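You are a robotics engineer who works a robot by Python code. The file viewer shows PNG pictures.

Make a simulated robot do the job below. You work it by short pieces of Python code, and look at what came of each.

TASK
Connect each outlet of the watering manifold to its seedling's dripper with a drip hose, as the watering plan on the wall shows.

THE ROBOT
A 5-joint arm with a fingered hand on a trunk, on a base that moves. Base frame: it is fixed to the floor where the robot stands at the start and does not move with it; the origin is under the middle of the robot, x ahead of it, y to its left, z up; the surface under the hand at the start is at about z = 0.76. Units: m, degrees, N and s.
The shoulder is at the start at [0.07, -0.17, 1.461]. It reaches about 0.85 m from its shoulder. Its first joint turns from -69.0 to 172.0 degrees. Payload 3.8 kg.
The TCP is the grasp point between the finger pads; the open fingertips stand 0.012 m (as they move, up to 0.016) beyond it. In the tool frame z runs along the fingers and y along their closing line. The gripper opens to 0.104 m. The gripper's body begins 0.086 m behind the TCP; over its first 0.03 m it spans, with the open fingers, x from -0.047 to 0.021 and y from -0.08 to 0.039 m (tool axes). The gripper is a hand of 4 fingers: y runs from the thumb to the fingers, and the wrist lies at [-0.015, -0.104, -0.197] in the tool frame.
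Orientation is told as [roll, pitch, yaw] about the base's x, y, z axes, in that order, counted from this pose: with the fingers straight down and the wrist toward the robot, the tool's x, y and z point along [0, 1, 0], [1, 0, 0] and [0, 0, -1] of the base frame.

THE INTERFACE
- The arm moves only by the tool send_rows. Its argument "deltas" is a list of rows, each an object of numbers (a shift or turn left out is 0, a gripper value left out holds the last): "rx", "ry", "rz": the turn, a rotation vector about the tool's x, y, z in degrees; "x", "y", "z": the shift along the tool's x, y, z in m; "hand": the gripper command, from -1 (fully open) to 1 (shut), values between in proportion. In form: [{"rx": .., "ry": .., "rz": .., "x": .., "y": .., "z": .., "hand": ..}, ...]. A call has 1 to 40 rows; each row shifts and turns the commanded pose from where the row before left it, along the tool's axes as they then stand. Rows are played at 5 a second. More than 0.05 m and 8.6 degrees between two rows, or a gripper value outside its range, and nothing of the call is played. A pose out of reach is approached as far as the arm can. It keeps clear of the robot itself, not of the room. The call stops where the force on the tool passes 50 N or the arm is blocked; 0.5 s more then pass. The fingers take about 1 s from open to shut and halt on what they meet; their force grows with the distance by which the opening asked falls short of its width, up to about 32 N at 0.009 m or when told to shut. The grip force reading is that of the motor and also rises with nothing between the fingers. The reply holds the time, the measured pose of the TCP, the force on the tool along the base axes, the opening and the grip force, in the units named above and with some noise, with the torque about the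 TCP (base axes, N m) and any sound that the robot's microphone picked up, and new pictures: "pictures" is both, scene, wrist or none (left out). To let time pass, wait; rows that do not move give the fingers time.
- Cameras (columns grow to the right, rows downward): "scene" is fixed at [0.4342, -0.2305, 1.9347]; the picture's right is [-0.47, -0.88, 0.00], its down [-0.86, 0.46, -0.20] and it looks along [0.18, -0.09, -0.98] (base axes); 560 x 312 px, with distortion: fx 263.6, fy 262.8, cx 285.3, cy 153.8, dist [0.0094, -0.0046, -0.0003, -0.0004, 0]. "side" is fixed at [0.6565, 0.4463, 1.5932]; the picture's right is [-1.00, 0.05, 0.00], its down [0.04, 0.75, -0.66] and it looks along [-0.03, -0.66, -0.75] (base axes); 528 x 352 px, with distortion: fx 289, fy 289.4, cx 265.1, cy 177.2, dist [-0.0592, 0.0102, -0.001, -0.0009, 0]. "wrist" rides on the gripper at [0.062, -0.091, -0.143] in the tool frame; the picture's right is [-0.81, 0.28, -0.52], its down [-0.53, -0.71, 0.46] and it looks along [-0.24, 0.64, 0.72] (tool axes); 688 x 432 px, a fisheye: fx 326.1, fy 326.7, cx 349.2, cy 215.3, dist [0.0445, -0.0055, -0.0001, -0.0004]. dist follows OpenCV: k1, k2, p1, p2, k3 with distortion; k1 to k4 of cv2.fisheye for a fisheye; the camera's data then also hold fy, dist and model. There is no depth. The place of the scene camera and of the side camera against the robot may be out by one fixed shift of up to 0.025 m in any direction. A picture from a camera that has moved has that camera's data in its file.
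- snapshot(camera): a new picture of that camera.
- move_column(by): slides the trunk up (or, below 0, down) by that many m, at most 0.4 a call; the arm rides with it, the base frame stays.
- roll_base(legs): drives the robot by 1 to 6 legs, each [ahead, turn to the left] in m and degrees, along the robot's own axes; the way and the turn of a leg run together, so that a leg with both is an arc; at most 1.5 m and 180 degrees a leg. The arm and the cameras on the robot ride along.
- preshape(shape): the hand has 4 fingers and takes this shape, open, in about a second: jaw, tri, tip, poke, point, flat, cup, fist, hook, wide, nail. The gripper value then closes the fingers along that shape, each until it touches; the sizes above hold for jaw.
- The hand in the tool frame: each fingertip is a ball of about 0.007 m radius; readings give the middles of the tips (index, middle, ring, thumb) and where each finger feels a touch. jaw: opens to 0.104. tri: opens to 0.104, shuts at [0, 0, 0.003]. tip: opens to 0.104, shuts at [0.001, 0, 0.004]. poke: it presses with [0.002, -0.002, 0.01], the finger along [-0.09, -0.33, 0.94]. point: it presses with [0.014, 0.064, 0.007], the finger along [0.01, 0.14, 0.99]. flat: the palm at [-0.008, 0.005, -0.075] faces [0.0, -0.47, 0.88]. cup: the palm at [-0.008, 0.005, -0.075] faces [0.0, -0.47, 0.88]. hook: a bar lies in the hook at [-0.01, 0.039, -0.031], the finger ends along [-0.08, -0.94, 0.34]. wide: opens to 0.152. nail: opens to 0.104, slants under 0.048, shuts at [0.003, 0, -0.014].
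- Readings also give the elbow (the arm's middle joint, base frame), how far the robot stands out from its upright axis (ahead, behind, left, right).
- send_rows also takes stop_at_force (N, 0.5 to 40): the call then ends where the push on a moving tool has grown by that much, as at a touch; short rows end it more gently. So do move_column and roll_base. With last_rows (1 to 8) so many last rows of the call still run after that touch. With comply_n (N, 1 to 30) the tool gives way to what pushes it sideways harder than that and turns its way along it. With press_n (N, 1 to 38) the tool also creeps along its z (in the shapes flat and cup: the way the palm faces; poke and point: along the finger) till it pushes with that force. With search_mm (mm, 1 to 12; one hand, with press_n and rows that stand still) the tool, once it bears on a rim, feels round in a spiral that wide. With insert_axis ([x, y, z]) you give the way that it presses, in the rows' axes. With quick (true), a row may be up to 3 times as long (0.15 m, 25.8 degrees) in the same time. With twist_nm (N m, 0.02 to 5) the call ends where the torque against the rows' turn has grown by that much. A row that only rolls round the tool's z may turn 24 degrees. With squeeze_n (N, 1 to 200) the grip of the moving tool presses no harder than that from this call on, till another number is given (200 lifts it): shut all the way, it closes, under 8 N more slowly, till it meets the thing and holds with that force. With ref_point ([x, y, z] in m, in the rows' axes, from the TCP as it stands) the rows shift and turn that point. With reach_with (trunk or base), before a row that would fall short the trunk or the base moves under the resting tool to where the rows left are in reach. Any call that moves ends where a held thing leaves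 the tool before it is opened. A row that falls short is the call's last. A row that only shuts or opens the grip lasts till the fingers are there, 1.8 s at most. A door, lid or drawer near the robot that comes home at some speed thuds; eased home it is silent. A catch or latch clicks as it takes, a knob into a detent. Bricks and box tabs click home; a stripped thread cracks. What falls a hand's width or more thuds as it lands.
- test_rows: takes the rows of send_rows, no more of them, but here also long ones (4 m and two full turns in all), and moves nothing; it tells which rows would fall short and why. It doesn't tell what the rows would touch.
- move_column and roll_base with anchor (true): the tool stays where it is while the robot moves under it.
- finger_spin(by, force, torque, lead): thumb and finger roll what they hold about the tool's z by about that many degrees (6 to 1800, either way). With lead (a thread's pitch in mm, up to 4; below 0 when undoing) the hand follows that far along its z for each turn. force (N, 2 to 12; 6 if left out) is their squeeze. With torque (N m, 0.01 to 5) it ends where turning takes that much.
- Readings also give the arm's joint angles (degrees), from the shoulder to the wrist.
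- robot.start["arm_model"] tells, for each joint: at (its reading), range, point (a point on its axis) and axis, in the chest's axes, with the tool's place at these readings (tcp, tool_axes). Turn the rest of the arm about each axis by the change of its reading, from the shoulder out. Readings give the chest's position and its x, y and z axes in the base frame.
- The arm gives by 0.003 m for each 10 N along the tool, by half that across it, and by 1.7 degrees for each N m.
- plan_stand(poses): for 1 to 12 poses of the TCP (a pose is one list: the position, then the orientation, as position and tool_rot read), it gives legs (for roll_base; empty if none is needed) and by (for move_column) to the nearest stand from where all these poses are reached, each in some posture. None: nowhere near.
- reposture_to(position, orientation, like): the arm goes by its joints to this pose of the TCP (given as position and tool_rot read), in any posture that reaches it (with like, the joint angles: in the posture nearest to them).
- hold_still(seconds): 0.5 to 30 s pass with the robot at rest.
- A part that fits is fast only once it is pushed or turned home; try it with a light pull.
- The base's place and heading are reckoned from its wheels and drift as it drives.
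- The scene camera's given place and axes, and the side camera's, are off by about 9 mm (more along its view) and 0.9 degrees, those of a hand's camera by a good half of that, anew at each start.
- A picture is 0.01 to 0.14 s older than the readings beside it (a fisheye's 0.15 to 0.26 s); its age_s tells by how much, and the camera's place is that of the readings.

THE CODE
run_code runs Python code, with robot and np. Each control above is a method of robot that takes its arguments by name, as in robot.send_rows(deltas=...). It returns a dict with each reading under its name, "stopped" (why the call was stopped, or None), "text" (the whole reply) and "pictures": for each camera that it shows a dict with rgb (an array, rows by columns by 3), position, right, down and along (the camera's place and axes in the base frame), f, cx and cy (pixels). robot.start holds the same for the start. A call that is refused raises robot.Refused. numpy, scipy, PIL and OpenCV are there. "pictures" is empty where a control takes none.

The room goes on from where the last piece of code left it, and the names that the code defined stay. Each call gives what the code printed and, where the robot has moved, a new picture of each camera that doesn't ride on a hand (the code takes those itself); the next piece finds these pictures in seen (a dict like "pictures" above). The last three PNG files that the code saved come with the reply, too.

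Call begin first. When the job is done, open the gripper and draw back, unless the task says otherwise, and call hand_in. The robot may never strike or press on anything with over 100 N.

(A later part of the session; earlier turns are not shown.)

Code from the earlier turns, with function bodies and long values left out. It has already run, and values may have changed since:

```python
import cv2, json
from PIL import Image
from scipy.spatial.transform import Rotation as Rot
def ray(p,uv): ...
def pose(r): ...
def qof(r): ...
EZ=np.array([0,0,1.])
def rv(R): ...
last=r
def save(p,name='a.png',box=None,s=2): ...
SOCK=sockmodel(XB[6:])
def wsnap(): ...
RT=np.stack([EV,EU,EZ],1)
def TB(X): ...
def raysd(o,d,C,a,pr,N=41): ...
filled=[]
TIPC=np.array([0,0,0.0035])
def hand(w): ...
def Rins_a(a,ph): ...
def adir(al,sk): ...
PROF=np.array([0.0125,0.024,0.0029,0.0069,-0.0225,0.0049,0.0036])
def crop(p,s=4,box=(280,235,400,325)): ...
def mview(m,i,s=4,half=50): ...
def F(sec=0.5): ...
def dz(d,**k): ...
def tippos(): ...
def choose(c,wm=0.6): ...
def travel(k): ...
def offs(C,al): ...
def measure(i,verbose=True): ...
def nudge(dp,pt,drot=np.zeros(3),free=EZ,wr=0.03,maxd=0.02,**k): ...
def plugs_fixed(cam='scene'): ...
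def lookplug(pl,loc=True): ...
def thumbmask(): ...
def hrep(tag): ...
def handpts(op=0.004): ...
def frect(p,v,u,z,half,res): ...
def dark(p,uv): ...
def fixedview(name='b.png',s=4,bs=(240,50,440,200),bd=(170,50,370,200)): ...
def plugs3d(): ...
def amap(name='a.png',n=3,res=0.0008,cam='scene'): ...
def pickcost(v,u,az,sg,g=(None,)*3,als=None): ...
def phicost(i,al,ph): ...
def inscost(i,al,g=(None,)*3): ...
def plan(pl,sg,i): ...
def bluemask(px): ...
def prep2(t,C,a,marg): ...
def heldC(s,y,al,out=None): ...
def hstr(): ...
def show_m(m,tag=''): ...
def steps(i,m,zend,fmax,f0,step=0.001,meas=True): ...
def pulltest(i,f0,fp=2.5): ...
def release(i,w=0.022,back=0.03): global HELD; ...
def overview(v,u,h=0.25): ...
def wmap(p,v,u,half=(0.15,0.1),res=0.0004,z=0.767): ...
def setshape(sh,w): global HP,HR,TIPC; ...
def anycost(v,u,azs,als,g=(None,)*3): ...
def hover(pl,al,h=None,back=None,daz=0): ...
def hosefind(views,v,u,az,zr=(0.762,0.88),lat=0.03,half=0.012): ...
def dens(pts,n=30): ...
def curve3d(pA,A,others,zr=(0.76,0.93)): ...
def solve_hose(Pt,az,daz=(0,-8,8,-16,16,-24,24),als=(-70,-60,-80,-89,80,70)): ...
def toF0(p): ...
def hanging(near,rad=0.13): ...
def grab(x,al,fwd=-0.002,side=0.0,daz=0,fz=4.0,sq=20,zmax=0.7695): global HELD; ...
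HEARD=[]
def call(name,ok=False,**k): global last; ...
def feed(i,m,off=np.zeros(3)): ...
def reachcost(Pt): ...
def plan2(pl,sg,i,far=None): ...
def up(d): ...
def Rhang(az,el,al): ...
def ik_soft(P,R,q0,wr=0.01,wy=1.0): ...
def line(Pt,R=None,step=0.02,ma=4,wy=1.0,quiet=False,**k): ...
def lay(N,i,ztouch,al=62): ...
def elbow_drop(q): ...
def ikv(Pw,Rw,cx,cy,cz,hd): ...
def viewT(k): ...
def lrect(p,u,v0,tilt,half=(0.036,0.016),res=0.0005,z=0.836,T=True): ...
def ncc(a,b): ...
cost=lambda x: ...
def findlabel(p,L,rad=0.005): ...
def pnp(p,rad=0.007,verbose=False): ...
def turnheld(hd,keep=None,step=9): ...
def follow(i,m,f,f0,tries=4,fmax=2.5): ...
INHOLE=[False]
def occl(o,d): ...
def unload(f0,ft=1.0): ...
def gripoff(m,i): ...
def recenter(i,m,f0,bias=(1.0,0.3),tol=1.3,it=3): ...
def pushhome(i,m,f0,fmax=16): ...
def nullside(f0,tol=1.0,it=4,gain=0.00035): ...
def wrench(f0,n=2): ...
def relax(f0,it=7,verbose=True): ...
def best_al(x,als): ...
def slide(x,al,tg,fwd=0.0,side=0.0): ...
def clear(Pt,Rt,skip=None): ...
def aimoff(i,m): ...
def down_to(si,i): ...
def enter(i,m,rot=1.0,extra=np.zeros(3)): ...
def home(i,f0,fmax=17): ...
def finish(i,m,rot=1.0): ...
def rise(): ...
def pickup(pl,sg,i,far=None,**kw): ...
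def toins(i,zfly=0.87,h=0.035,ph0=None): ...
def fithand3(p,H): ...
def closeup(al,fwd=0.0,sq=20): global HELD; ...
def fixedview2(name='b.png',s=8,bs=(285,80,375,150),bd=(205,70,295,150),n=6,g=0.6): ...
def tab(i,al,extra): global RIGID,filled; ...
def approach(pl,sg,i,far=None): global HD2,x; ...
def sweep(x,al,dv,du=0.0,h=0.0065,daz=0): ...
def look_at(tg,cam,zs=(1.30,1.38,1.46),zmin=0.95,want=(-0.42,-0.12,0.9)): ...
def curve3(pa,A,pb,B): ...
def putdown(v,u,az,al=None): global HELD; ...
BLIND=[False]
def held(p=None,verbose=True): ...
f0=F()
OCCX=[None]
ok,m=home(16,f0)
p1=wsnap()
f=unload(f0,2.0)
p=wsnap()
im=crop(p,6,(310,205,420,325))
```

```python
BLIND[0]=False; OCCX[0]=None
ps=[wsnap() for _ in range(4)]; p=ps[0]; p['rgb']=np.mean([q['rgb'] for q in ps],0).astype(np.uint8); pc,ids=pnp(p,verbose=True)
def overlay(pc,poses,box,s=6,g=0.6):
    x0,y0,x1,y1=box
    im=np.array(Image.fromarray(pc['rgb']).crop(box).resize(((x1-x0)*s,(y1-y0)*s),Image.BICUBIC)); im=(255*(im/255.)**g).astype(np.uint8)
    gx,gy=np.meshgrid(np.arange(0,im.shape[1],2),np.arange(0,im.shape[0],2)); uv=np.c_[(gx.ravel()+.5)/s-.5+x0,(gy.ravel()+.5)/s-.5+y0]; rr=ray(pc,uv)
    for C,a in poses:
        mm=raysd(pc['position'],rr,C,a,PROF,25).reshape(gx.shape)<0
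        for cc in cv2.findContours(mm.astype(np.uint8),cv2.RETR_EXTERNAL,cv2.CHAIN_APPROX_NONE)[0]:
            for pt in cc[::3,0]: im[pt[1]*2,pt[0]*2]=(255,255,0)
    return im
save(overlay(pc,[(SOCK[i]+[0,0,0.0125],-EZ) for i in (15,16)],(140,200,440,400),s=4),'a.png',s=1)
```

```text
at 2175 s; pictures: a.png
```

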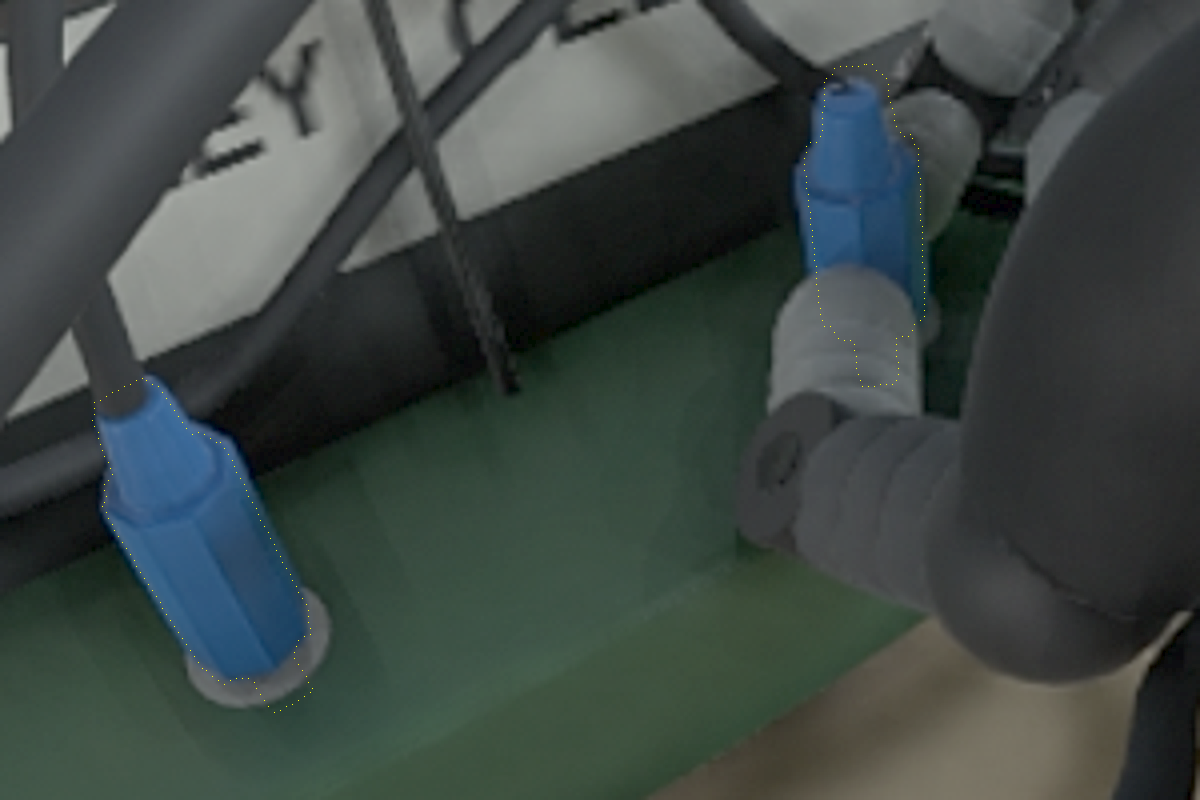

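```python
HEARD.clear(); call('send_rows',deltas=[{'hand':hand(0.022)},{},{},{}]); print(F().round(1),last.get('touch'))
def avgsnap(n=4):
    ps=[wsnap() for _ in range(n)]; p=ps[0]; p['rgb']=np.mean([q['rgb'] for q in ps],0).astype(np.uint8); return p
p=avgsnap(); save(overlay(p,[(SOCK[i]+[0,0,0.0125],-EZ) for i in (15,16)],(140,170,440,400),s=4),'a.png',s=1)
```

```text
[-2.   0.4  6.1] [None, None, None, [-0.0018, -0.0277, -0.0106]]
at 2178 s; pictures: scene, side, a.png
```

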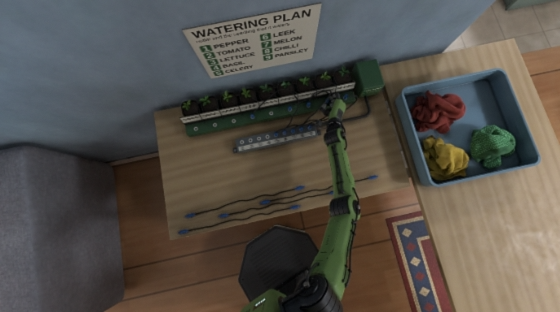

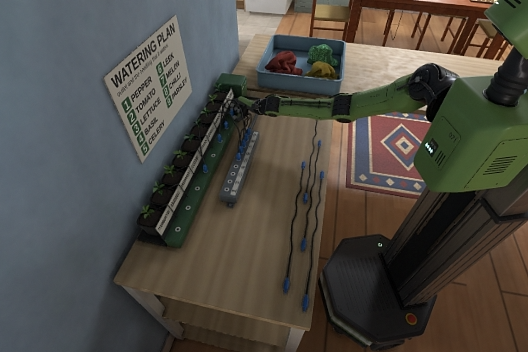

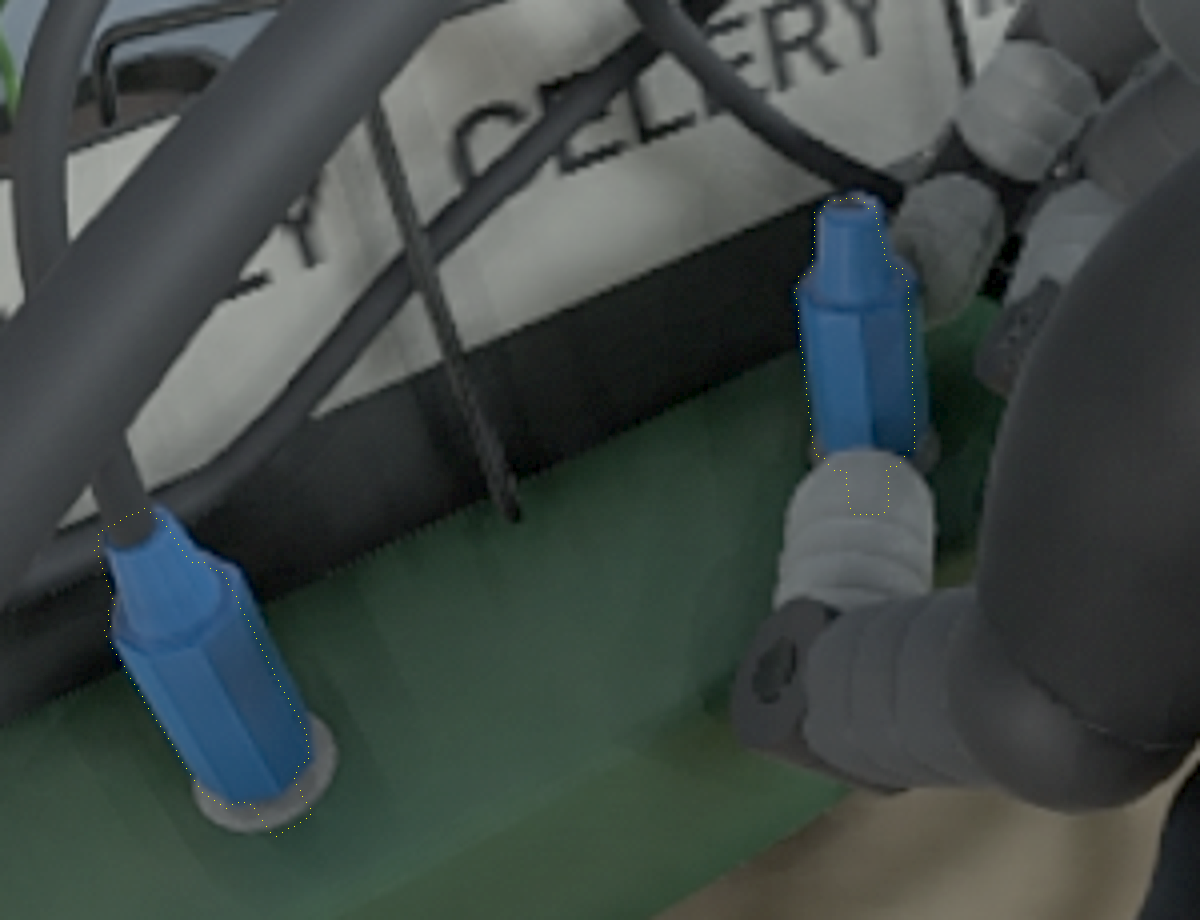

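```python
dz(0.009); print(F().round(1),last.get('touch'))
P,R=pose(last); Rt=Rins_a(adir(-45,0),-28); w=rv(Rt@R.T); print(np.degrees(w))
tg=SOCK[16]+[0,0,0.020]
for k in range(3):
    P,R=pose(last); w=rv(Rt@R.T); dp=tg-(P+R@TIPC)
    nudge(dp/(3-k),TIPC,w/(3-k),stop_at_force=5)
print(F().round(1),last.get('touch'),tippos(),np.degrees(rv(Rt@pose(last)[1].T)).round(1), qof(last))
p=avgsnap(); pc,ids=pnp(p,verbose=True); save(overlay(pc,[(SOCK[i]+[0,0,0.0125],-EZ) for i in (15,16)],(170,190,440,432),s=4),'a.png',s=1)
```

```text
[-0.7 -0.4 -1. ] None
[ 16.8662   0.4501 -15.8757]
[-1.2  0.7  0.2] None [ 0.8864 -0.3848  0.8165] [-0.   0.2  1.4] [ 28.8  39.8  49.5 -37.9 102. ]
pnp ['L17'] [ 0.99 -1.3   0.58 -0.03 -0.01  0.02] res 0.02
at 2183 s; pictures: scene, side, a.png
```

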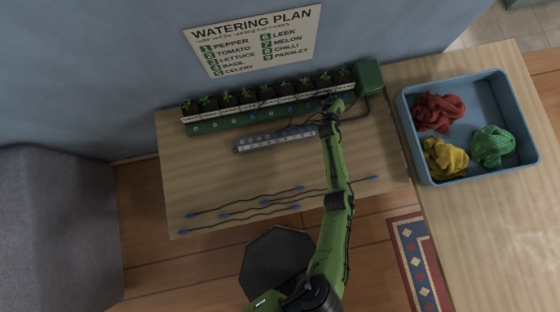

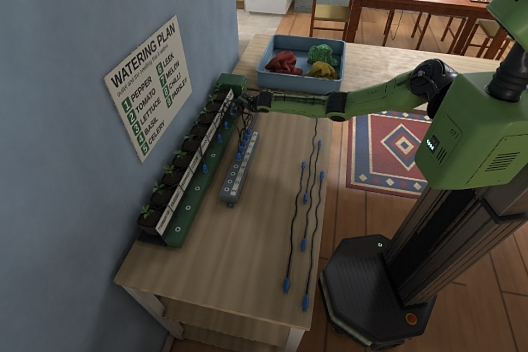

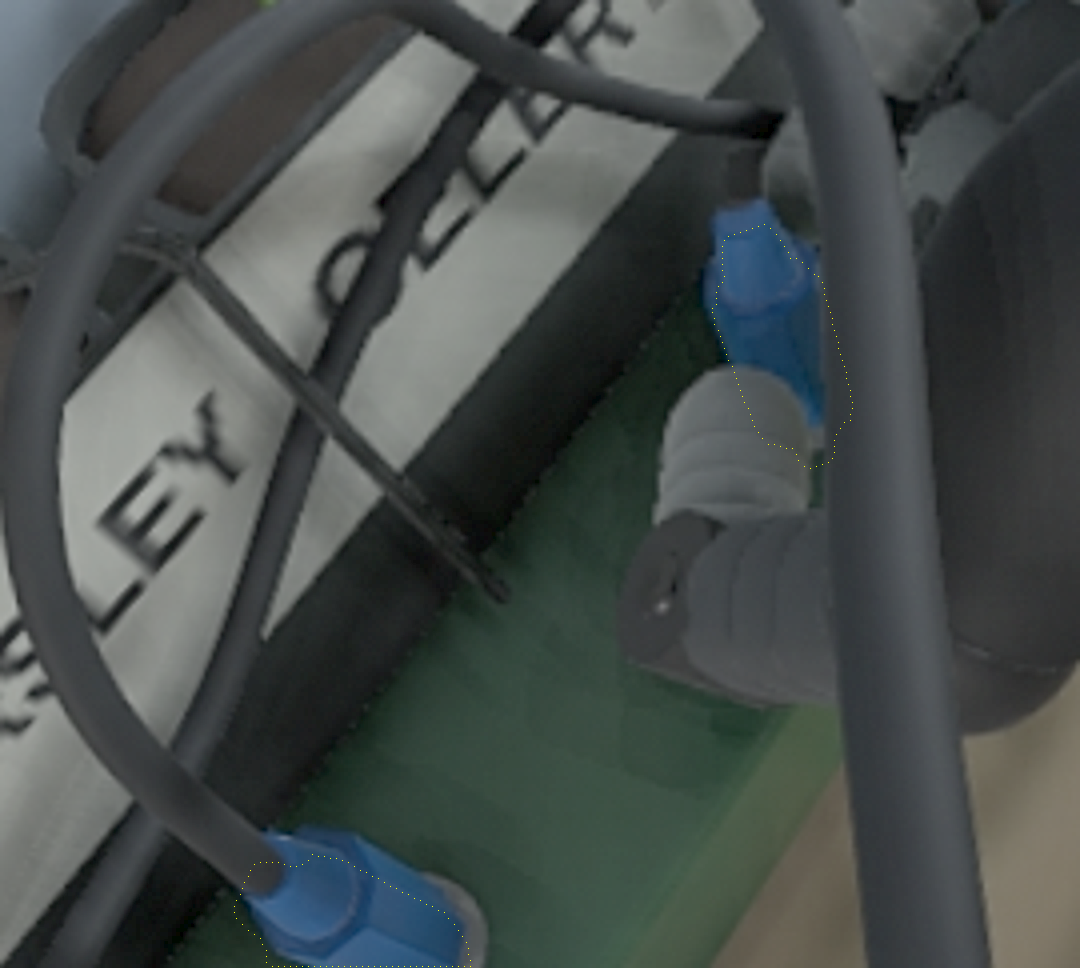

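```python
f0=F(); dz(-0.003); HEARD.clear()
call('send_rows',deltas=[{'hand':1.0},{},{}],squeeze_n=8); print(((F()-f0)@RT).round(1),last.get('touch'),last['width'])
call('send_rows',deltas=[{'hand':1.0},{},{}],squeeze_n=20); f=(F()-f0)@RT; print(f.round(1),last.get('touch'),last['width'],last['moment'],tippos())
p=avgsnap(2); im=crop(p,6,(310,205,420,325)); save((255*(im/255.)**0.7).astype(np.uint8),'a.png',s=1)
```

```text
[ 0.  -3.1  2.3] [[0.0004, 0.0056, -0.0098], None, None, [0.002, -0.0084, -0.0127]] 0.0086
[ 0.3 -2.7  2.7] [[-0.0005, 0.0059, -0.0089], None, None, [0.0008, -0.0089, -0.0103]] 0.0084 [-0.03, 0.02, 0.04] [ 0.8856 -0.3846  0.8136]
at 2188 s; pictures: scene, side, a.png
```

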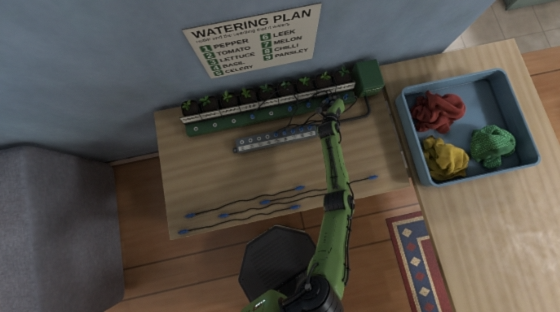

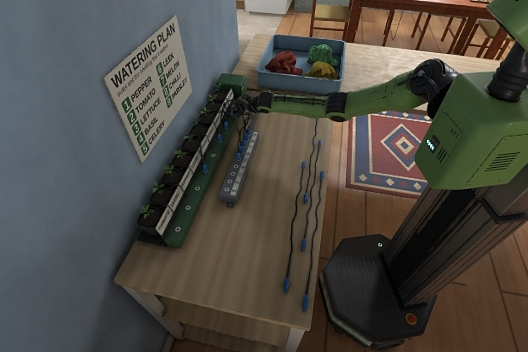

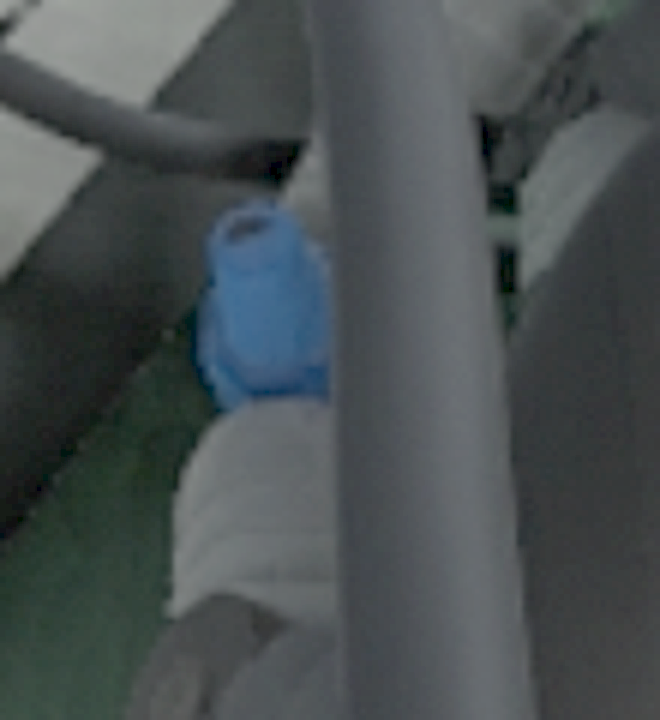

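```python
HELD=dict(s=0.006,y=-0.0015,out=0.002,al=-45,C=heldC(0.006,-0.0015,-45,0.002)); BLIND[0]=True
def relax_t(f0,it=3,lim=1.1):
    for k in range(it):
        f=(F()-f0)@RT
        if np.linalg.norm(f[:2])<lim: break
        dp=f[:2]*0.00035; n=np.linalg.norm(dp); dp=dp*np.clip(n,0.0005,0.0015)/n
        nudge(RT@np.r_[dp,0],HELD['C'],stop_at_force=12)
    return (F()-f0)@RT
print(relax_t(f0).round(1),tippos())
for k in range(12):
    dz(-0.0012); f=(F()-f0)@RT; print(f.round(1),tippos().round(4),np.round(last['moment'],2))
    if HEARD or f[2]>15 or np.linalg.norm(f[:2])>6: break
p=avgsnap(2); im=crop(p,6,(310,205,420,325)); save((255*(im/255.)**0.7).astype(np.uint8),'a.png',s=1); print(last['touch'])
```

```text
[-0.5  0.6  1.1] [ 0.8866 -0.3864  0.8135]
[1.1 1.  2.4] [ 0.8863 -0.3867  0.8134] [-0.04  0.04  0.01]
[0.  1.3 3.6] [ 0.8858 -0.3859  0.8132] [-0.03  0.05  0.  ]
[1.1 0.3 5.4] [ 0.8857 -0.3859  0.8131] [-0.04  0.07  0.  ]
[ 1.  -0.2  7.7] [ 0.8856 -0.3861  0.8128] [-0.05  0.1   0.  ]
[ 1.1 -1.   9.1] [ 0.887  -0.3857  0.8124] [-0.03  0.13  0.  ]
[ 1.2 -0.1  9.2] [ 0.887  -0.3857  0.8124] [-0.04  0.11  0.  ]
SOUND heard: snap
[ 0.8 -0.5 10.2] [ 0.8871 -0.3859  0.8119] [-0.03  0.17  0.  ]
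[[-0.0006, 0.0061, -0.0092], None, None, [0.0018, -0.0086, -0.0098]]
at 2200 s; pictures: scene, side, a.png
```

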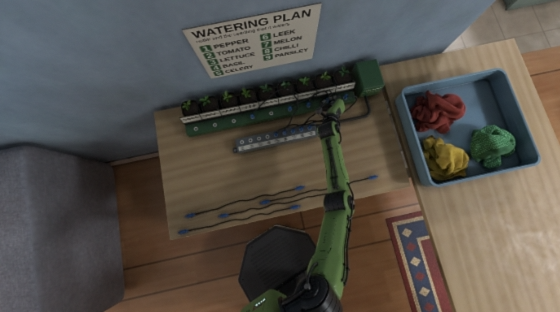

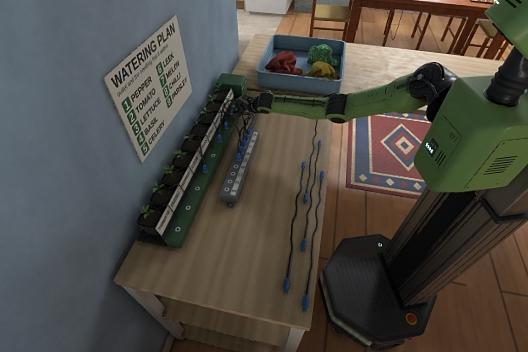

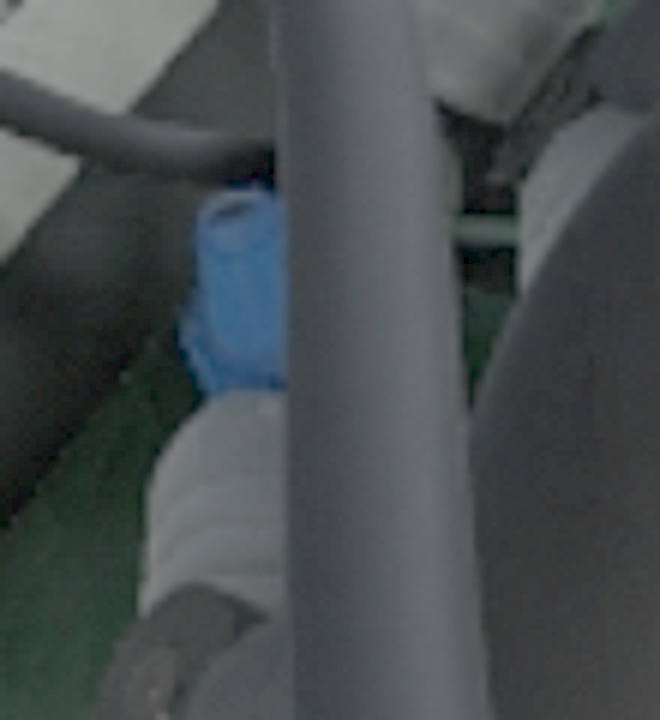

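```python
dz(-0.0015); z1=tippos()[2]; f=(F()-f0)@RT; log=[]
for k in range(14):
    dz(float(np.clip((f[2]+3.5)*0.0004,0.001,0.004))); f=(F()-f0)@RT; log.append((round(f[2],1),round(tippos()[2],4)))
    if f[2]<-3: break
print(z1,log); assert f[2]<-3
unload(f0,0.0); INHOLE[0]=False; BLIND[0]=False
call('send_rows',deltas=[{'hand':hand(0.022)},{},{}]); HELD={}; filled.append(16)
t=tippos(); line(t+[-0.028,0.012,0.008],step=0.005,wy=0.3,stop_at_force=5); dz(0.025,stop_at_force=4); print(F().round(1))
t=tippos(); line([0.78,-0.40,0.865],step=0.008,wy=0.3,stop_at_force=5); print(F().round(1)); save(wsnap(),'w.png',s=1.3)
```

```text
0.8115099249243342 [(np.float64(6.6), np.float64(0.8115)), (np.float64(1.5), np.float64(0.8119)), (np.float64(0.2), np.float64(0.8122)), (np.float64(-2.5), np.float64(0.8128)), (np.float64(-3.8), np.float64(0.8135))]
at [ 0.859 -0.375  0.822] q [ 20.  42.  64. -46. 108.] ang err 1
[-0.2  0.1  0.2]
at [ 0.779 -0.402  0.864] q [ -1.  53.  86. -58. 130.] ang err 7
[-0.2 -0.3  0.3]
at 2220 s; pictures: scene, side, w.png
```

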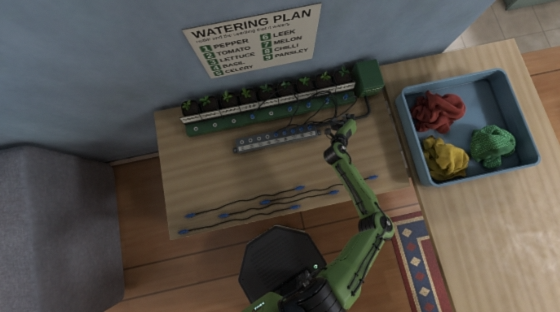

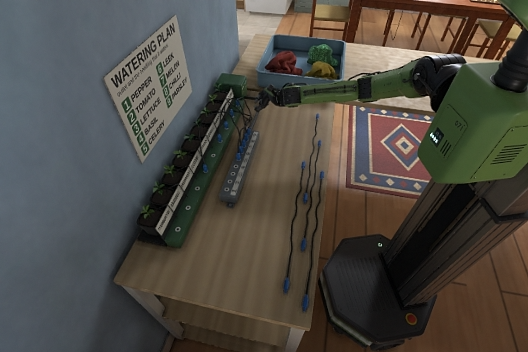

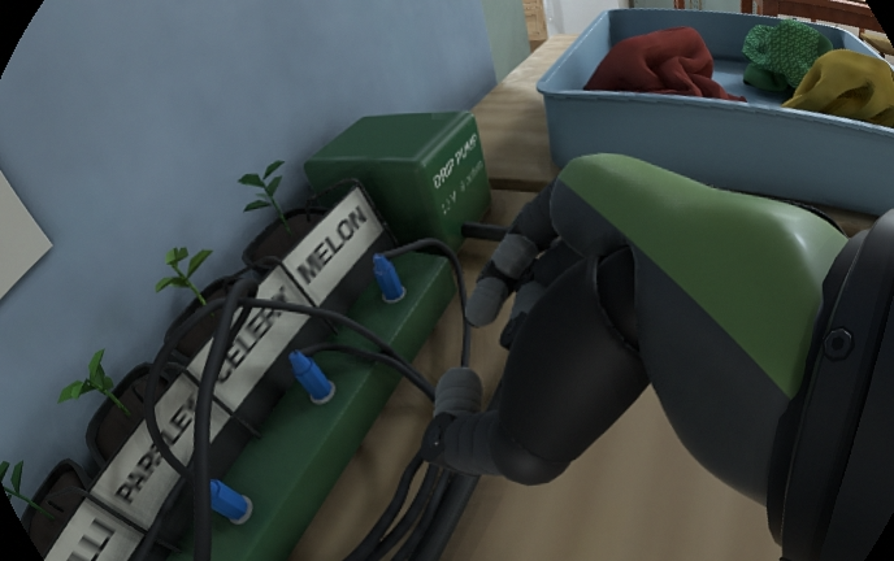

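```python
def relax(f0,it=7,verbose=True):
    for k in range(it):
        f,md,my,d=wrench(f0)
        if verbose: print('  F',f.round(1),'M skew %.3f pivot %.3f'%(md,my))
        dr=d*np.radians(np.clip(md*25,-3,3)) if abs(md)>0.03 else np.zeros(3); R=pose(last)[1]; yt=np.degrees((Rot.from_rotvec(dr).as_matrix()@R)[2,1])
        if abs(yt)>4.5 and abs(yt)>abs(np.degrees(R[2,1])): dr=dr*0; md=0
        if np.linalg.norm(f[:2])<1.1 and abs(md)<0.035: break
        dp=f[:2]*0.00035; n=np.linalg.norm(dp); dp=dp*np.clip(n,0.0005,0.002)/n if n>0.0003 else dp*0
        nudge(RT@np.r_[dp,0],HELD['C'],dr,stop_at_force=12)
    return f
line([0.72,-0.43,0.88],step=0.01,wy=0.3,stop_at_force=5); dz(0.06,stop_at_force=4); rise(); setshape('nail',0.024)
c=pickcost(0.536,-0.18,-90,-1)[0]+pickcost(0.57,-0.185,-80,-1)[0]+pickcost(0.66,-0.41,-95,-1)[0]; print(c.min())
k=choose(c); travel(k); pl=(0.536,-0.18,-90); s=hover(pl,-44); x,iou,pc=lookplug(pl); save(pc,'w.png',s=0.8); save(wmap(pc,x[0],x[1],half=(0.1,0.07),res=0.0003),'a.png',s=1)
```

```text
at [ 0.719 -0.43   0.882] q [-15.  63.  98. -70. 149.] ang err 10
1.041762668252897
stand -0.02 0.12 32 cost 1.19 1.61
base [-0.0197  0.1238 30.7886]
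plug [  0.5365  -0.1785 -88.3475] iou 0.91 rings 1
at 2250 s; pictures: scene, side, w.png, a.png
```

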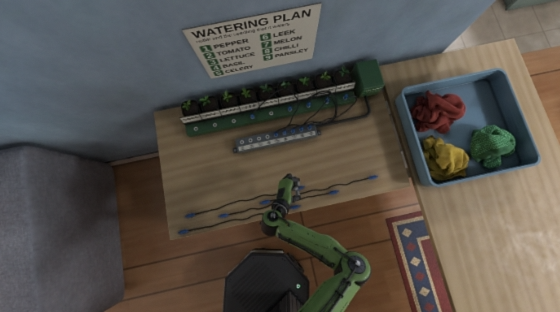

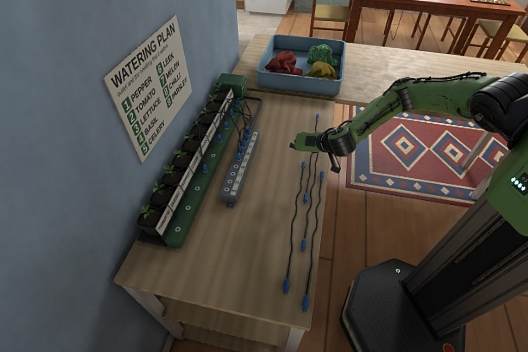

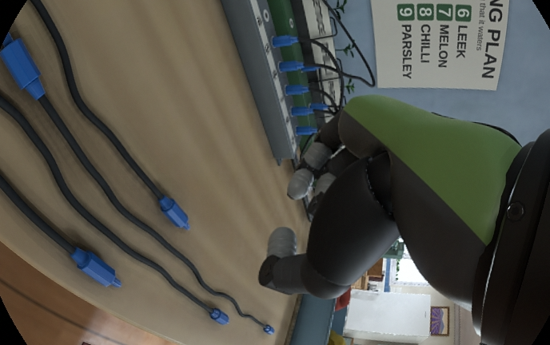

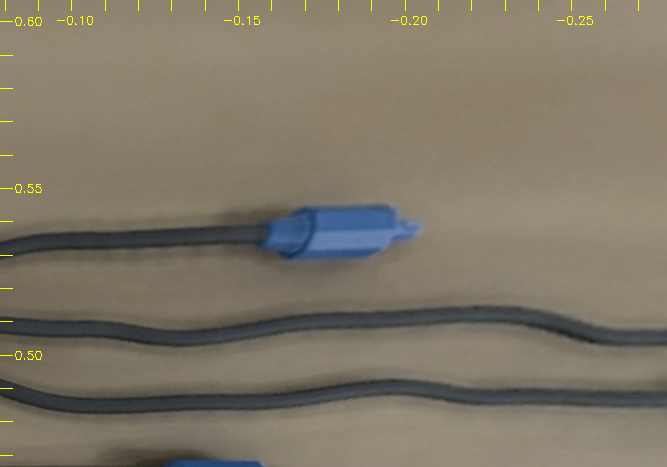

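```python
sweep(x,-46,0.04)
pl=(x[0]+0.03,x[1],-78)
s=hover(pl,-44); x,iou,pc=lookplug(pl); save(wmap(pc,x[0],x[1],half=(0.1,0.07),res=0.0003),'b.png',s=1)
assert iou>0.8 and x[0]>0.553
grab(x,-46,fwd=0.0,sq=20,zmax=0.770)
```

```text
sweep from [ 0.5354 -0.1788  0.7748] [ 0. -0. -0.]
at [ 0.574 -0.178  0.775] q [-18.  59. 107. -82.  38.] ang err 0
plug [  0.5655  -0.1769 -77.1649] iou 0.92 rings 2
al -47.0 err (array([ 0.8,  0.1, -0.5]), array([-0.4, -0.1, -0.3])) tip z 0.7685 F [ 0.6 -2.4  8. ] touch [[0.0064, 0.0152, -0.0062], None, None, [0.0075, -0.0143, -0.008]]
tips [0.0025, 0.0109, -0.0129] [0.0031, -0.0147, -0.0143] touch [[0.0015, 0.0062, -0.0102], None, None, [0.0017, -0.0081, -0.0119]]
held s 2.4 y -1.7 out 1.4 al -46.0 iou 0.91
at 2286 s; pictures: scene, side, b.png, a.png
```

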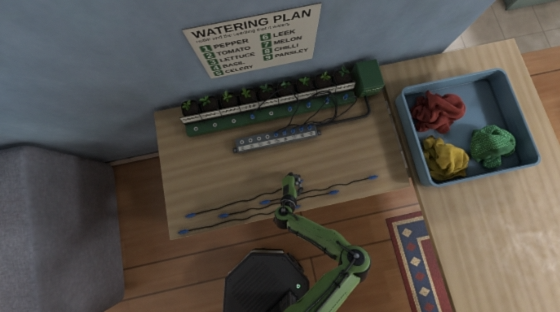

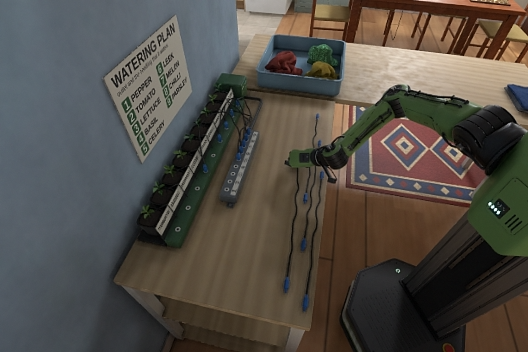

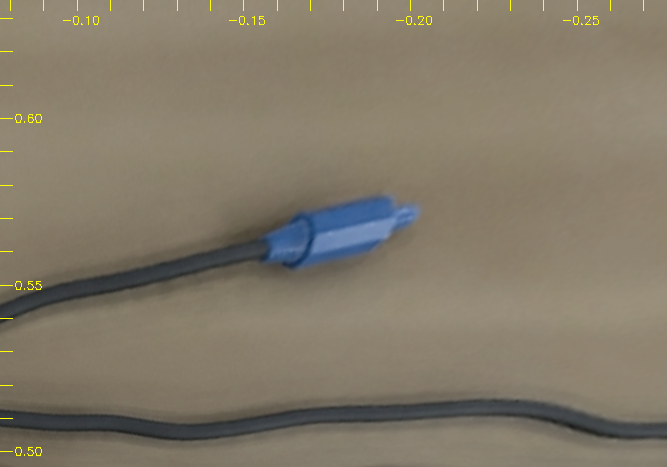

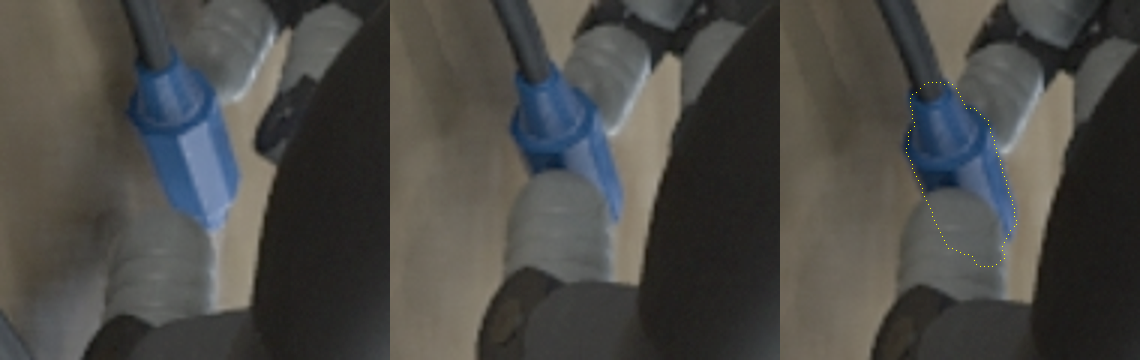

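```python
dz(0.02); line([0.645,-0.24,0.80],step=0.012,wy=0.3,stop_at_force=5)
putdown(0.665,-0.42,-85); rise(); im=amap(); print(plugs_fixed().round(3))
```

```text
at [ 0.646 -0.242  0.8  ] q [-23.  68.  91. -52.  38.] ang err 5
{'c': np.float64(2.725), 'q': array([  2.117,  57.234,  39.799, -24.925,  15.06 ]), 'z': np.float64(1.236), 'par': np.float64(-40.001)} 1.1835
[ 0.665  -0.419   0.7694] [-0.13 -1.25  2.26]
[[ 0.902 -0.218]
 [ 0.902 -0.307]
 [ 0.575  0.051]
 [ 0.514 -0.505]
 [ 0.507 -0.023]
 [ 0.49   0.161]
 [ 0.461 -0.144]
 [ 0.46   0.336]]
at 2313 s; pictures: scene, side, a.png
```

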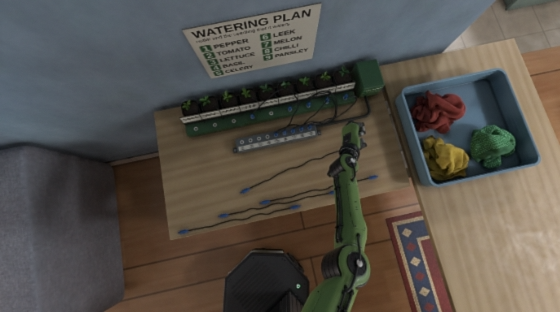

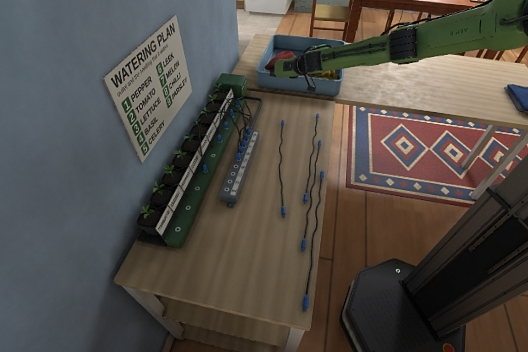

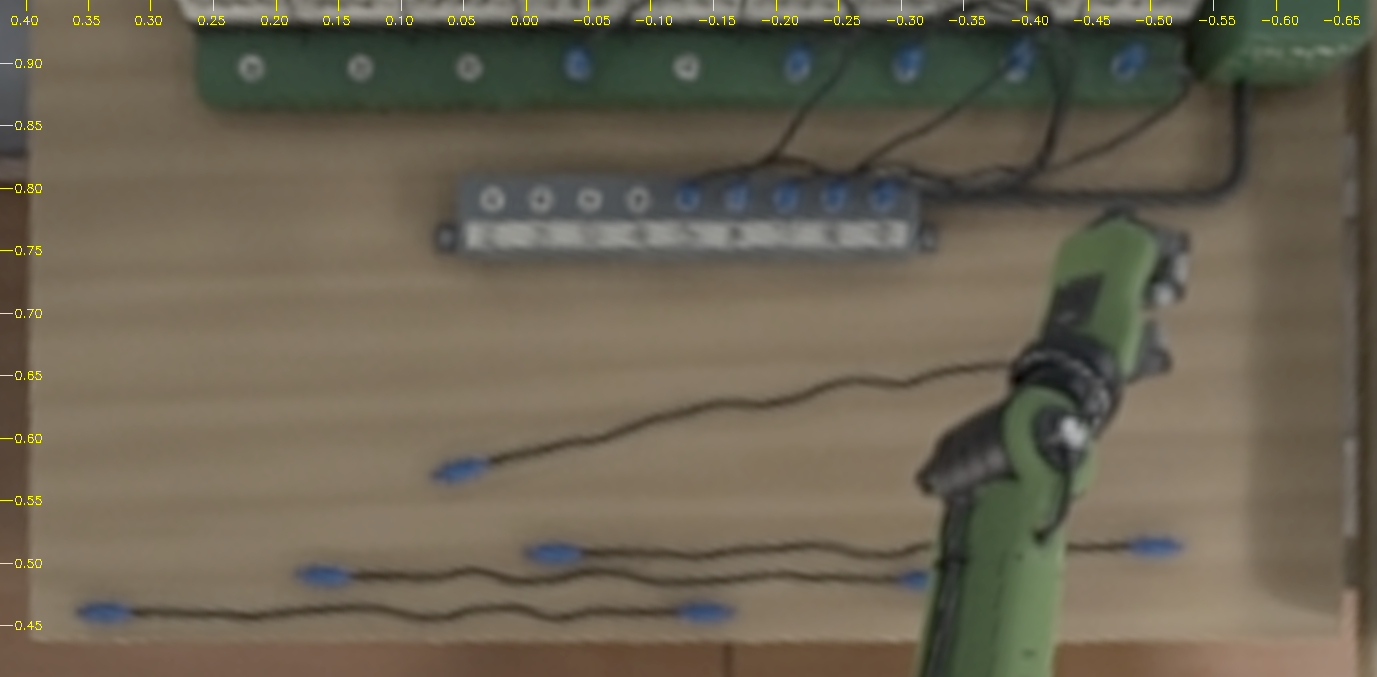

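```python
approach((0.575,0.051,101),1,3); grab(x,63,fwd=-0.003,sq=28,zmax=0.770); si=toins(3); m=down_to(si,3); save(m['p'],'w.png',s=1)
```

```text
clear [(-50, 11), (-40, 11), (-30, 11), (-20, 10), (-10, 10), (0, 10), (10, 8), (20, 3), (30, -3), (40, -10), (50, -14)] min 0.03 0.03 same 0.17 two 0.07
stand -0.10 -0.00 74 cost 0.38 0.56
base [-0.1011  0.0025 73.682 ]
plug [  0.5753   0.0516 104.4315] iou 0.96 rings 4
al 62.0 err (array([ 1.4, -0.8, -2.3]), array([1. , 0.1, 0.2])) tip z 0.7667 F [ 0.7 -1.2  4.5] touch [None, [-0.0126, 0.0028, -0.0239], None, [-0.0017, -0.0223, -0.0077]]
tips [0.0054, 0.0097, -0.0129] [0.003, -0.0133, -0.0153] touch [[0.0049, 0.0043, -0.0144], None, None, [0.0039, -0.0086, -0.0139]]
held s 2.4 y -1.5 out 1.0 al 57.4 iou 0.93
ins {'c': np.float64(0.258), 'q': array([-24.012,  70.78 ,  48.584, -45.127,  39.225]), 'z': np.float64(1.204), 'ph': np.float64(-21.0), 'hard': np.float64(0.012), 'soft': np.float64(0.025)}
held s 2.4 y -1.9 out 1.0 al 70.8 iou 0.93
 tip-socket [-5.9  4.9 33.5] tilt [-5.2  8.3] | s 2.7 y -2.0 out 1.0 al 76.0 iou 0.92 rings 8
at 2375 s; pictures: scene, side, a.png, w.png
```

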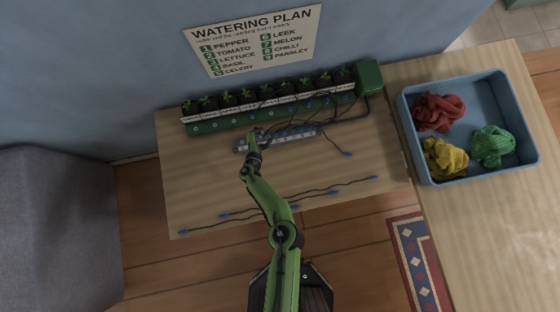

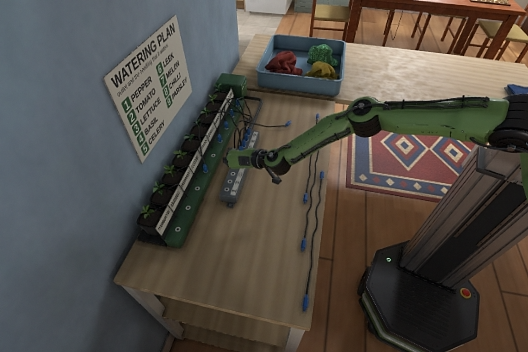

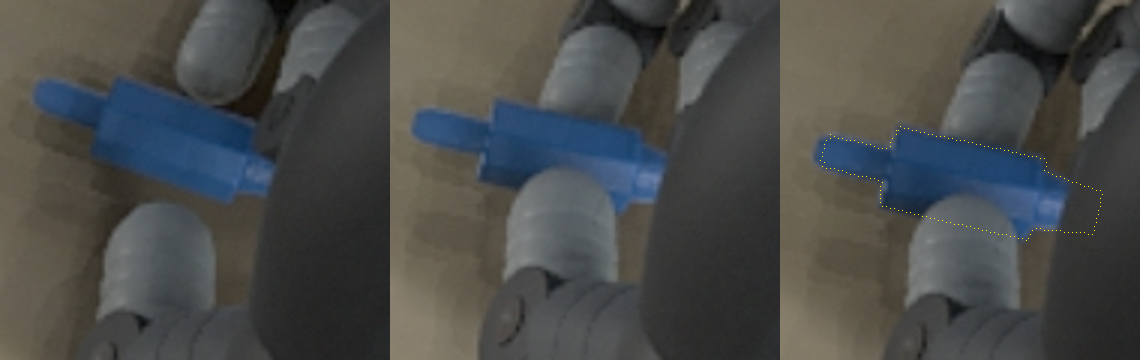

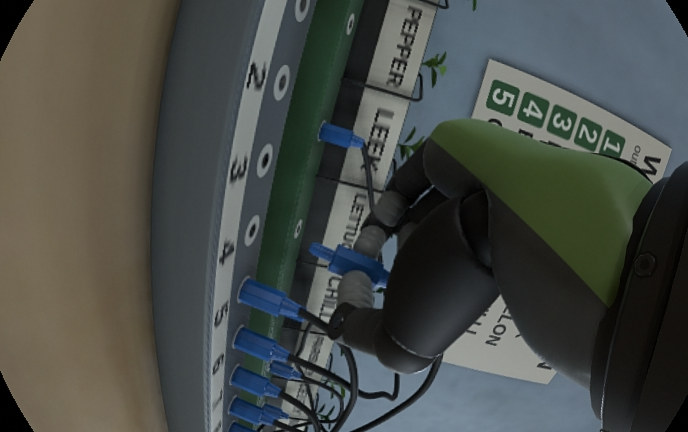

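```python
dr=np.cross(m['aw'],-EZ)*0.4; nudge((SOCK[3]+aimoff(3,m)-m['tip'])*[1,1,0],m['pt'],dr); m=measure(3); print(clear(TB(m['P'])-[0,0,m['d'][2]/1e3+0.0115],RT.T@m['R'],3))
finish(3,m,rot=0.0)
```

```text
tip-socket [ 2.8 -0.4 33.5] tilt [-7.3  8.2] | s 2.6 y -2.3 out 1.0 al 77.6 iou 0.92 rings 8
(np.float64(0.011726111284483642), np.float64(0.018489728249834185))
centered tip-socket [ 2.3 -1.3 14.2] tilt [-7.8  8.8] | s 2.6 y -2.5 out 1.0 al 78.3 iou 0.92 rings 6
centered tip-socket [ 3.4 -1.9  2.9] tilt [-7.2  7.9] | s 2.6 y -2.8 out 1.0 al 77.2 iou 0.93 rings 5
 1.9:(-0.4,-0.3,-0.2) 0.9:(-0.4,-0.1,-0.4) -0.1:(0.1,0.0,0.4) -1.1:(-0.7,0.1,0.0) -2.1:(-1.1,0.3,0.4) -3.1:(-0.8,0.2,1.8) -4.1:(-0.5,-0.3,3.4)
 tip-socket [ 3.4 -1.2 -2.5] tilt [-7.5  8.3] | s 1.5 y -2.5 out 1.0 al 77.6 iou 0.91 rings 3
push 6.0 7.9 9.4 11.6 14.6 17.6 F [ 0.1  0.1 16.9] grip [ 6.5 -5.9 18.9] ytilt -4.4 tip-socket [ 1.7 -0.9 -4.1] tilt [-11.5  11.9] | s 0.7 y -1.8 out 1.0 al 83.9 iou 0.95 rings 4
Traceback (most recent call last):
  File "code184", line 3, in <module>
    finish(3,m,rot=0.0)
    ~~~~~~^^^^^^^^^^^^^
  File "code108", line 37, in finish
    if not ok: save(mview(m,i),s=1); raise Halt('no snap')
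                                     ^^^^^^^^^^^^^^^^^^^^^
Halt: no snap
at 2413 s; pictures: scene, side, a.png
```

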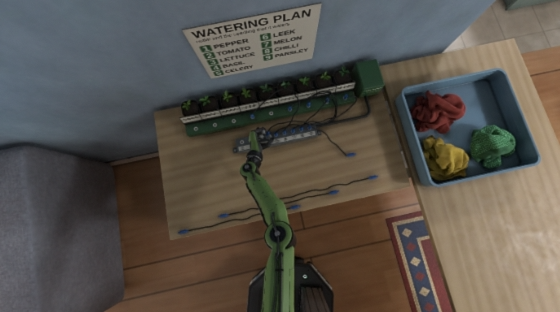

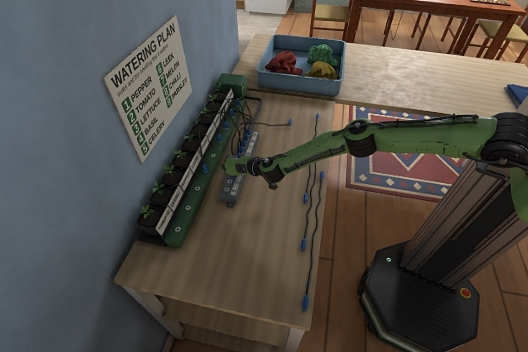

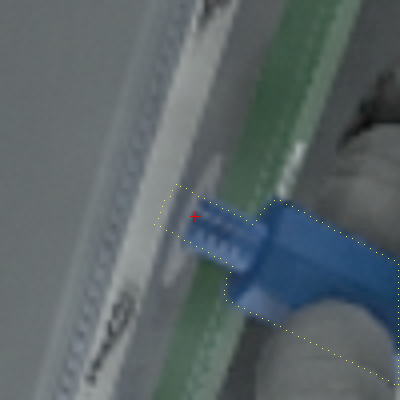

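```python
f=unload(f0,3.0); m=measure(3); print(f.round(1),gripoff(m,3).round(1))
def standup(i,m,f0,it=6):
    for k in range(it):
        aw=m['aw']; lean=np.degrees(np.arccos(-aw[2])); yt=np.degrees(m['R'][2,1])
        if lean<3.0: break
        dp=aw*[1,1,0]*0.020; n=np.linalg.norm(dp); dp=dp*min(1,0.0022/n)
        d=m['R'][:,2]*[1,1,0]; d/=np.linalg.norm(d); dr=np.zeros(3)
        if abs(yt)>1.2:
            c=[d*np.radians(s_*min(abs(yt),1.5)) for s_ in (1,-1)]; dr=min(c,key=lambda w:abs((Rot.from_rotvec(w).as_matrix()@m['R'])[2,1]))
        nudge(dp,HELD['C'],dr,stop_at_force=8); f=(F()-f0)@RT
        if f[2]<1.5: dz(-0.001); f=(F()-f0)@RT
        m=measure(i,False); show_m(m,f'F {f.round(1)} grip {gripoff(m,i).round(1)} yt {np.degrees(m["R"][2,1]):.1f}')
        if m['d'][2]>-1.0 or np.linalg.norm(f[:2])>6: break
    return m
m=standup(3,m,f0); save(mview(m,3),s=1)
```

```text
tip-socket [ 0.5  0.9 -2.9] tilt [-13.8  16.4] | s 2.3 y -2.0 out 1.0 al 89.5 iou 0.95 rings 3
[-2.5  0.9  2.9] [ 6.3 -6.  19.3]
F [ 0.1 -0.3  3.4] grip [ 4.  -5.3 20. ] yt -3.0 tip-socket [-1.2  1.5 -2.4] tilt [-12.5  16.2] | s 2.0 y -2.1 out 1.0 al 88.1 iou 0.95 rings 2
F [ 0.8 -0.6  2.4] grip [ 3.8 -5.1 20.3] yt -1.9 tip-socket [-0.8  1.1 -2.4] tilt [-10.8  14.8] | s 2.0 y -2.2 out 1.0 al 85.6 iou 0.95 rings 3
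F [ 2.5 -1.2  2.3] grip [ 0.8 -3.5 20.8] yt -0.8 tip-socket [-2.2  0.9 -2.6] tilt [-7.  10.6] | s 1.5 y -2.1 out 1.0 al 79.1 iou 0.95 rings 4
F [ 2.6 -2.   2.7] grip [ 1.5 -2.  20.3] yt -0.6 tip-socket [-0.8  1.5 -3.4] tilt [-5.5  8.3] | s 1.6 y -2.3 out 1.0 al 76.5 iou 0.95 rings 2
F [ 3.6 -2.2  2. ] grip [ 1.1 -1.  20.1] yt -0.6 tip-socket [-0.5  1.2 -3.7] tilt [-3.8  5.4] | s 2.2 y -2.2 out 1.0 al 73.2 iou 0.95 rings 3
F [ 4.  -3.2  1.4] grip [-0.3 -0.3 20. ] yt -0.6 tip-socket [-1.5  1.2 -3.9] tilt [-2.8  3.6] | s 2.5 y -2.2 out 1.0 al 71.2 iou 0.95 rings 3
at 2427 s; pictures: scene, side, a.png
```

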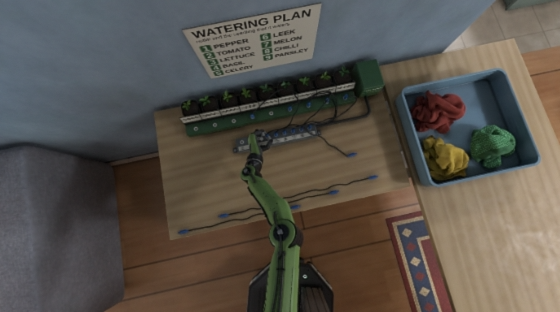

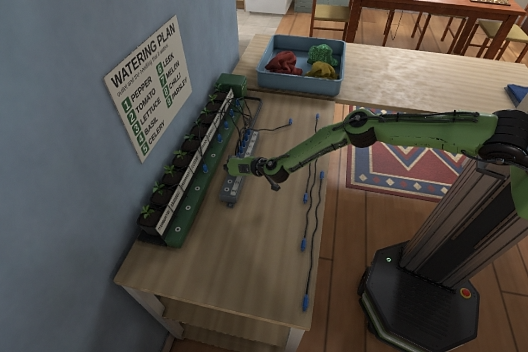

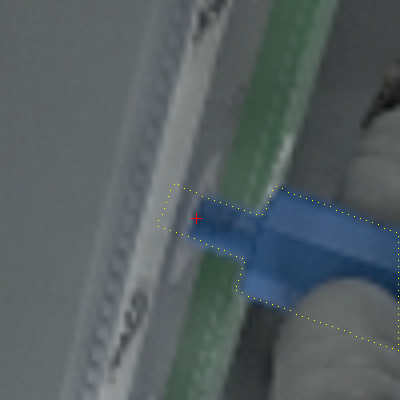

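```python
def push(i,f0,fmax=17,n=16):
    HEARD.clear(); INHOLE[0]=True
    for k in range(n):
        dz(-0.0014); f=(F()-f0)@RT; sn=any('snap' in h for h in HEARD)
        m=measure(i,False); show_m(m,f'F {f.round(1)} grip {gripoff(m,i).round(1)}')
        if sn or f[2]>fmax or np.linalg.norm(f[:2])>8: break
        if m['d'][2]<-6.5 and np.linalg.norm(f[:2])>2:
            relax(f0,it=1,verbose=False)
            if any('snap' in h for h in HEARD): sn=True; break
    return sn,m
ok,m=push(3,f0); print(ok); save(mview(m,3),s=1)
```

```text
F [ 4.6 -2.7  3.7] grip [-0.3  0.1 19.9] tip-socket [-1.3  1.2 -4.1] tilt [-2.3  2.6] | s 2.1 y -2.3 out 1.0 al 69.9 iou 0.95 rings 3
F [ 4.3 -3.7  2.8] grip [ 1.1  0.9 18.3] tip-socket [ 0.4  1.4 -5.7] tilt [-1.7  1.3] | s 2.2 y -2.2 out 1.0 al 68.2 iou 0.94 rings 2
F [ 3.9 -2.9  5.1] grip [ 1.1  0.7 17.9] tip-socket [ 0.4  1.3 -6.1] tilt [-1.7  1.4] | s 2.0 y -2.2 out 1.0 al 68.5 iou 0.95 rings 2
F [ 4.5 -3.1  5.7] grip [ 1.6  1.  17.1] tip-socket [ 1.   1.4 -6.8] tilt [-1.3  0.9] | s 1.8 y -2.2 out 1.0 al 67.8 iou 0.94 rings 2
F [ 3.3 -3.   7.5] grip [ 2.4  0.2 17. ] tip-socket [ 2.7 -0.  -7. ] tilt [ 0.9 -0.4] | s 1.0 y -2.2 out 1.0 al 65.0 iou 0.95 rings 2
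F [ 2.2 -2.1  9.7] grip [ 3.4 -0.7 16.5] tip-socket [ 3.3  0.2 -7.4] tilt [-0.3  2.2] | s 1.0 y -2.2 out 1.0 al 67.3 iou 0.95 rings 2
F [-0.4 -1.6 12.6] grip [ 3.8 -1.2 15.9] tip-socket [ 3.7 -0.2 -8. ] tilt [-0.2  2.4] | s 0.6 y -2.1 out 1.0 al 67.5 iou 0.95 rings 2
SOUND heard: snap
F [-0.6 -1.4  9.2] grip [ 4.1 -1.  12.7] tip-socket [  4.3  -0.5 -11.3] tilt [0.4 1.3] | s 0.8 y -2.0 out 1.0 al 66.4 iou 0.94 rings 2
True
at 2443 s; pictures: scene, side, a.png
```

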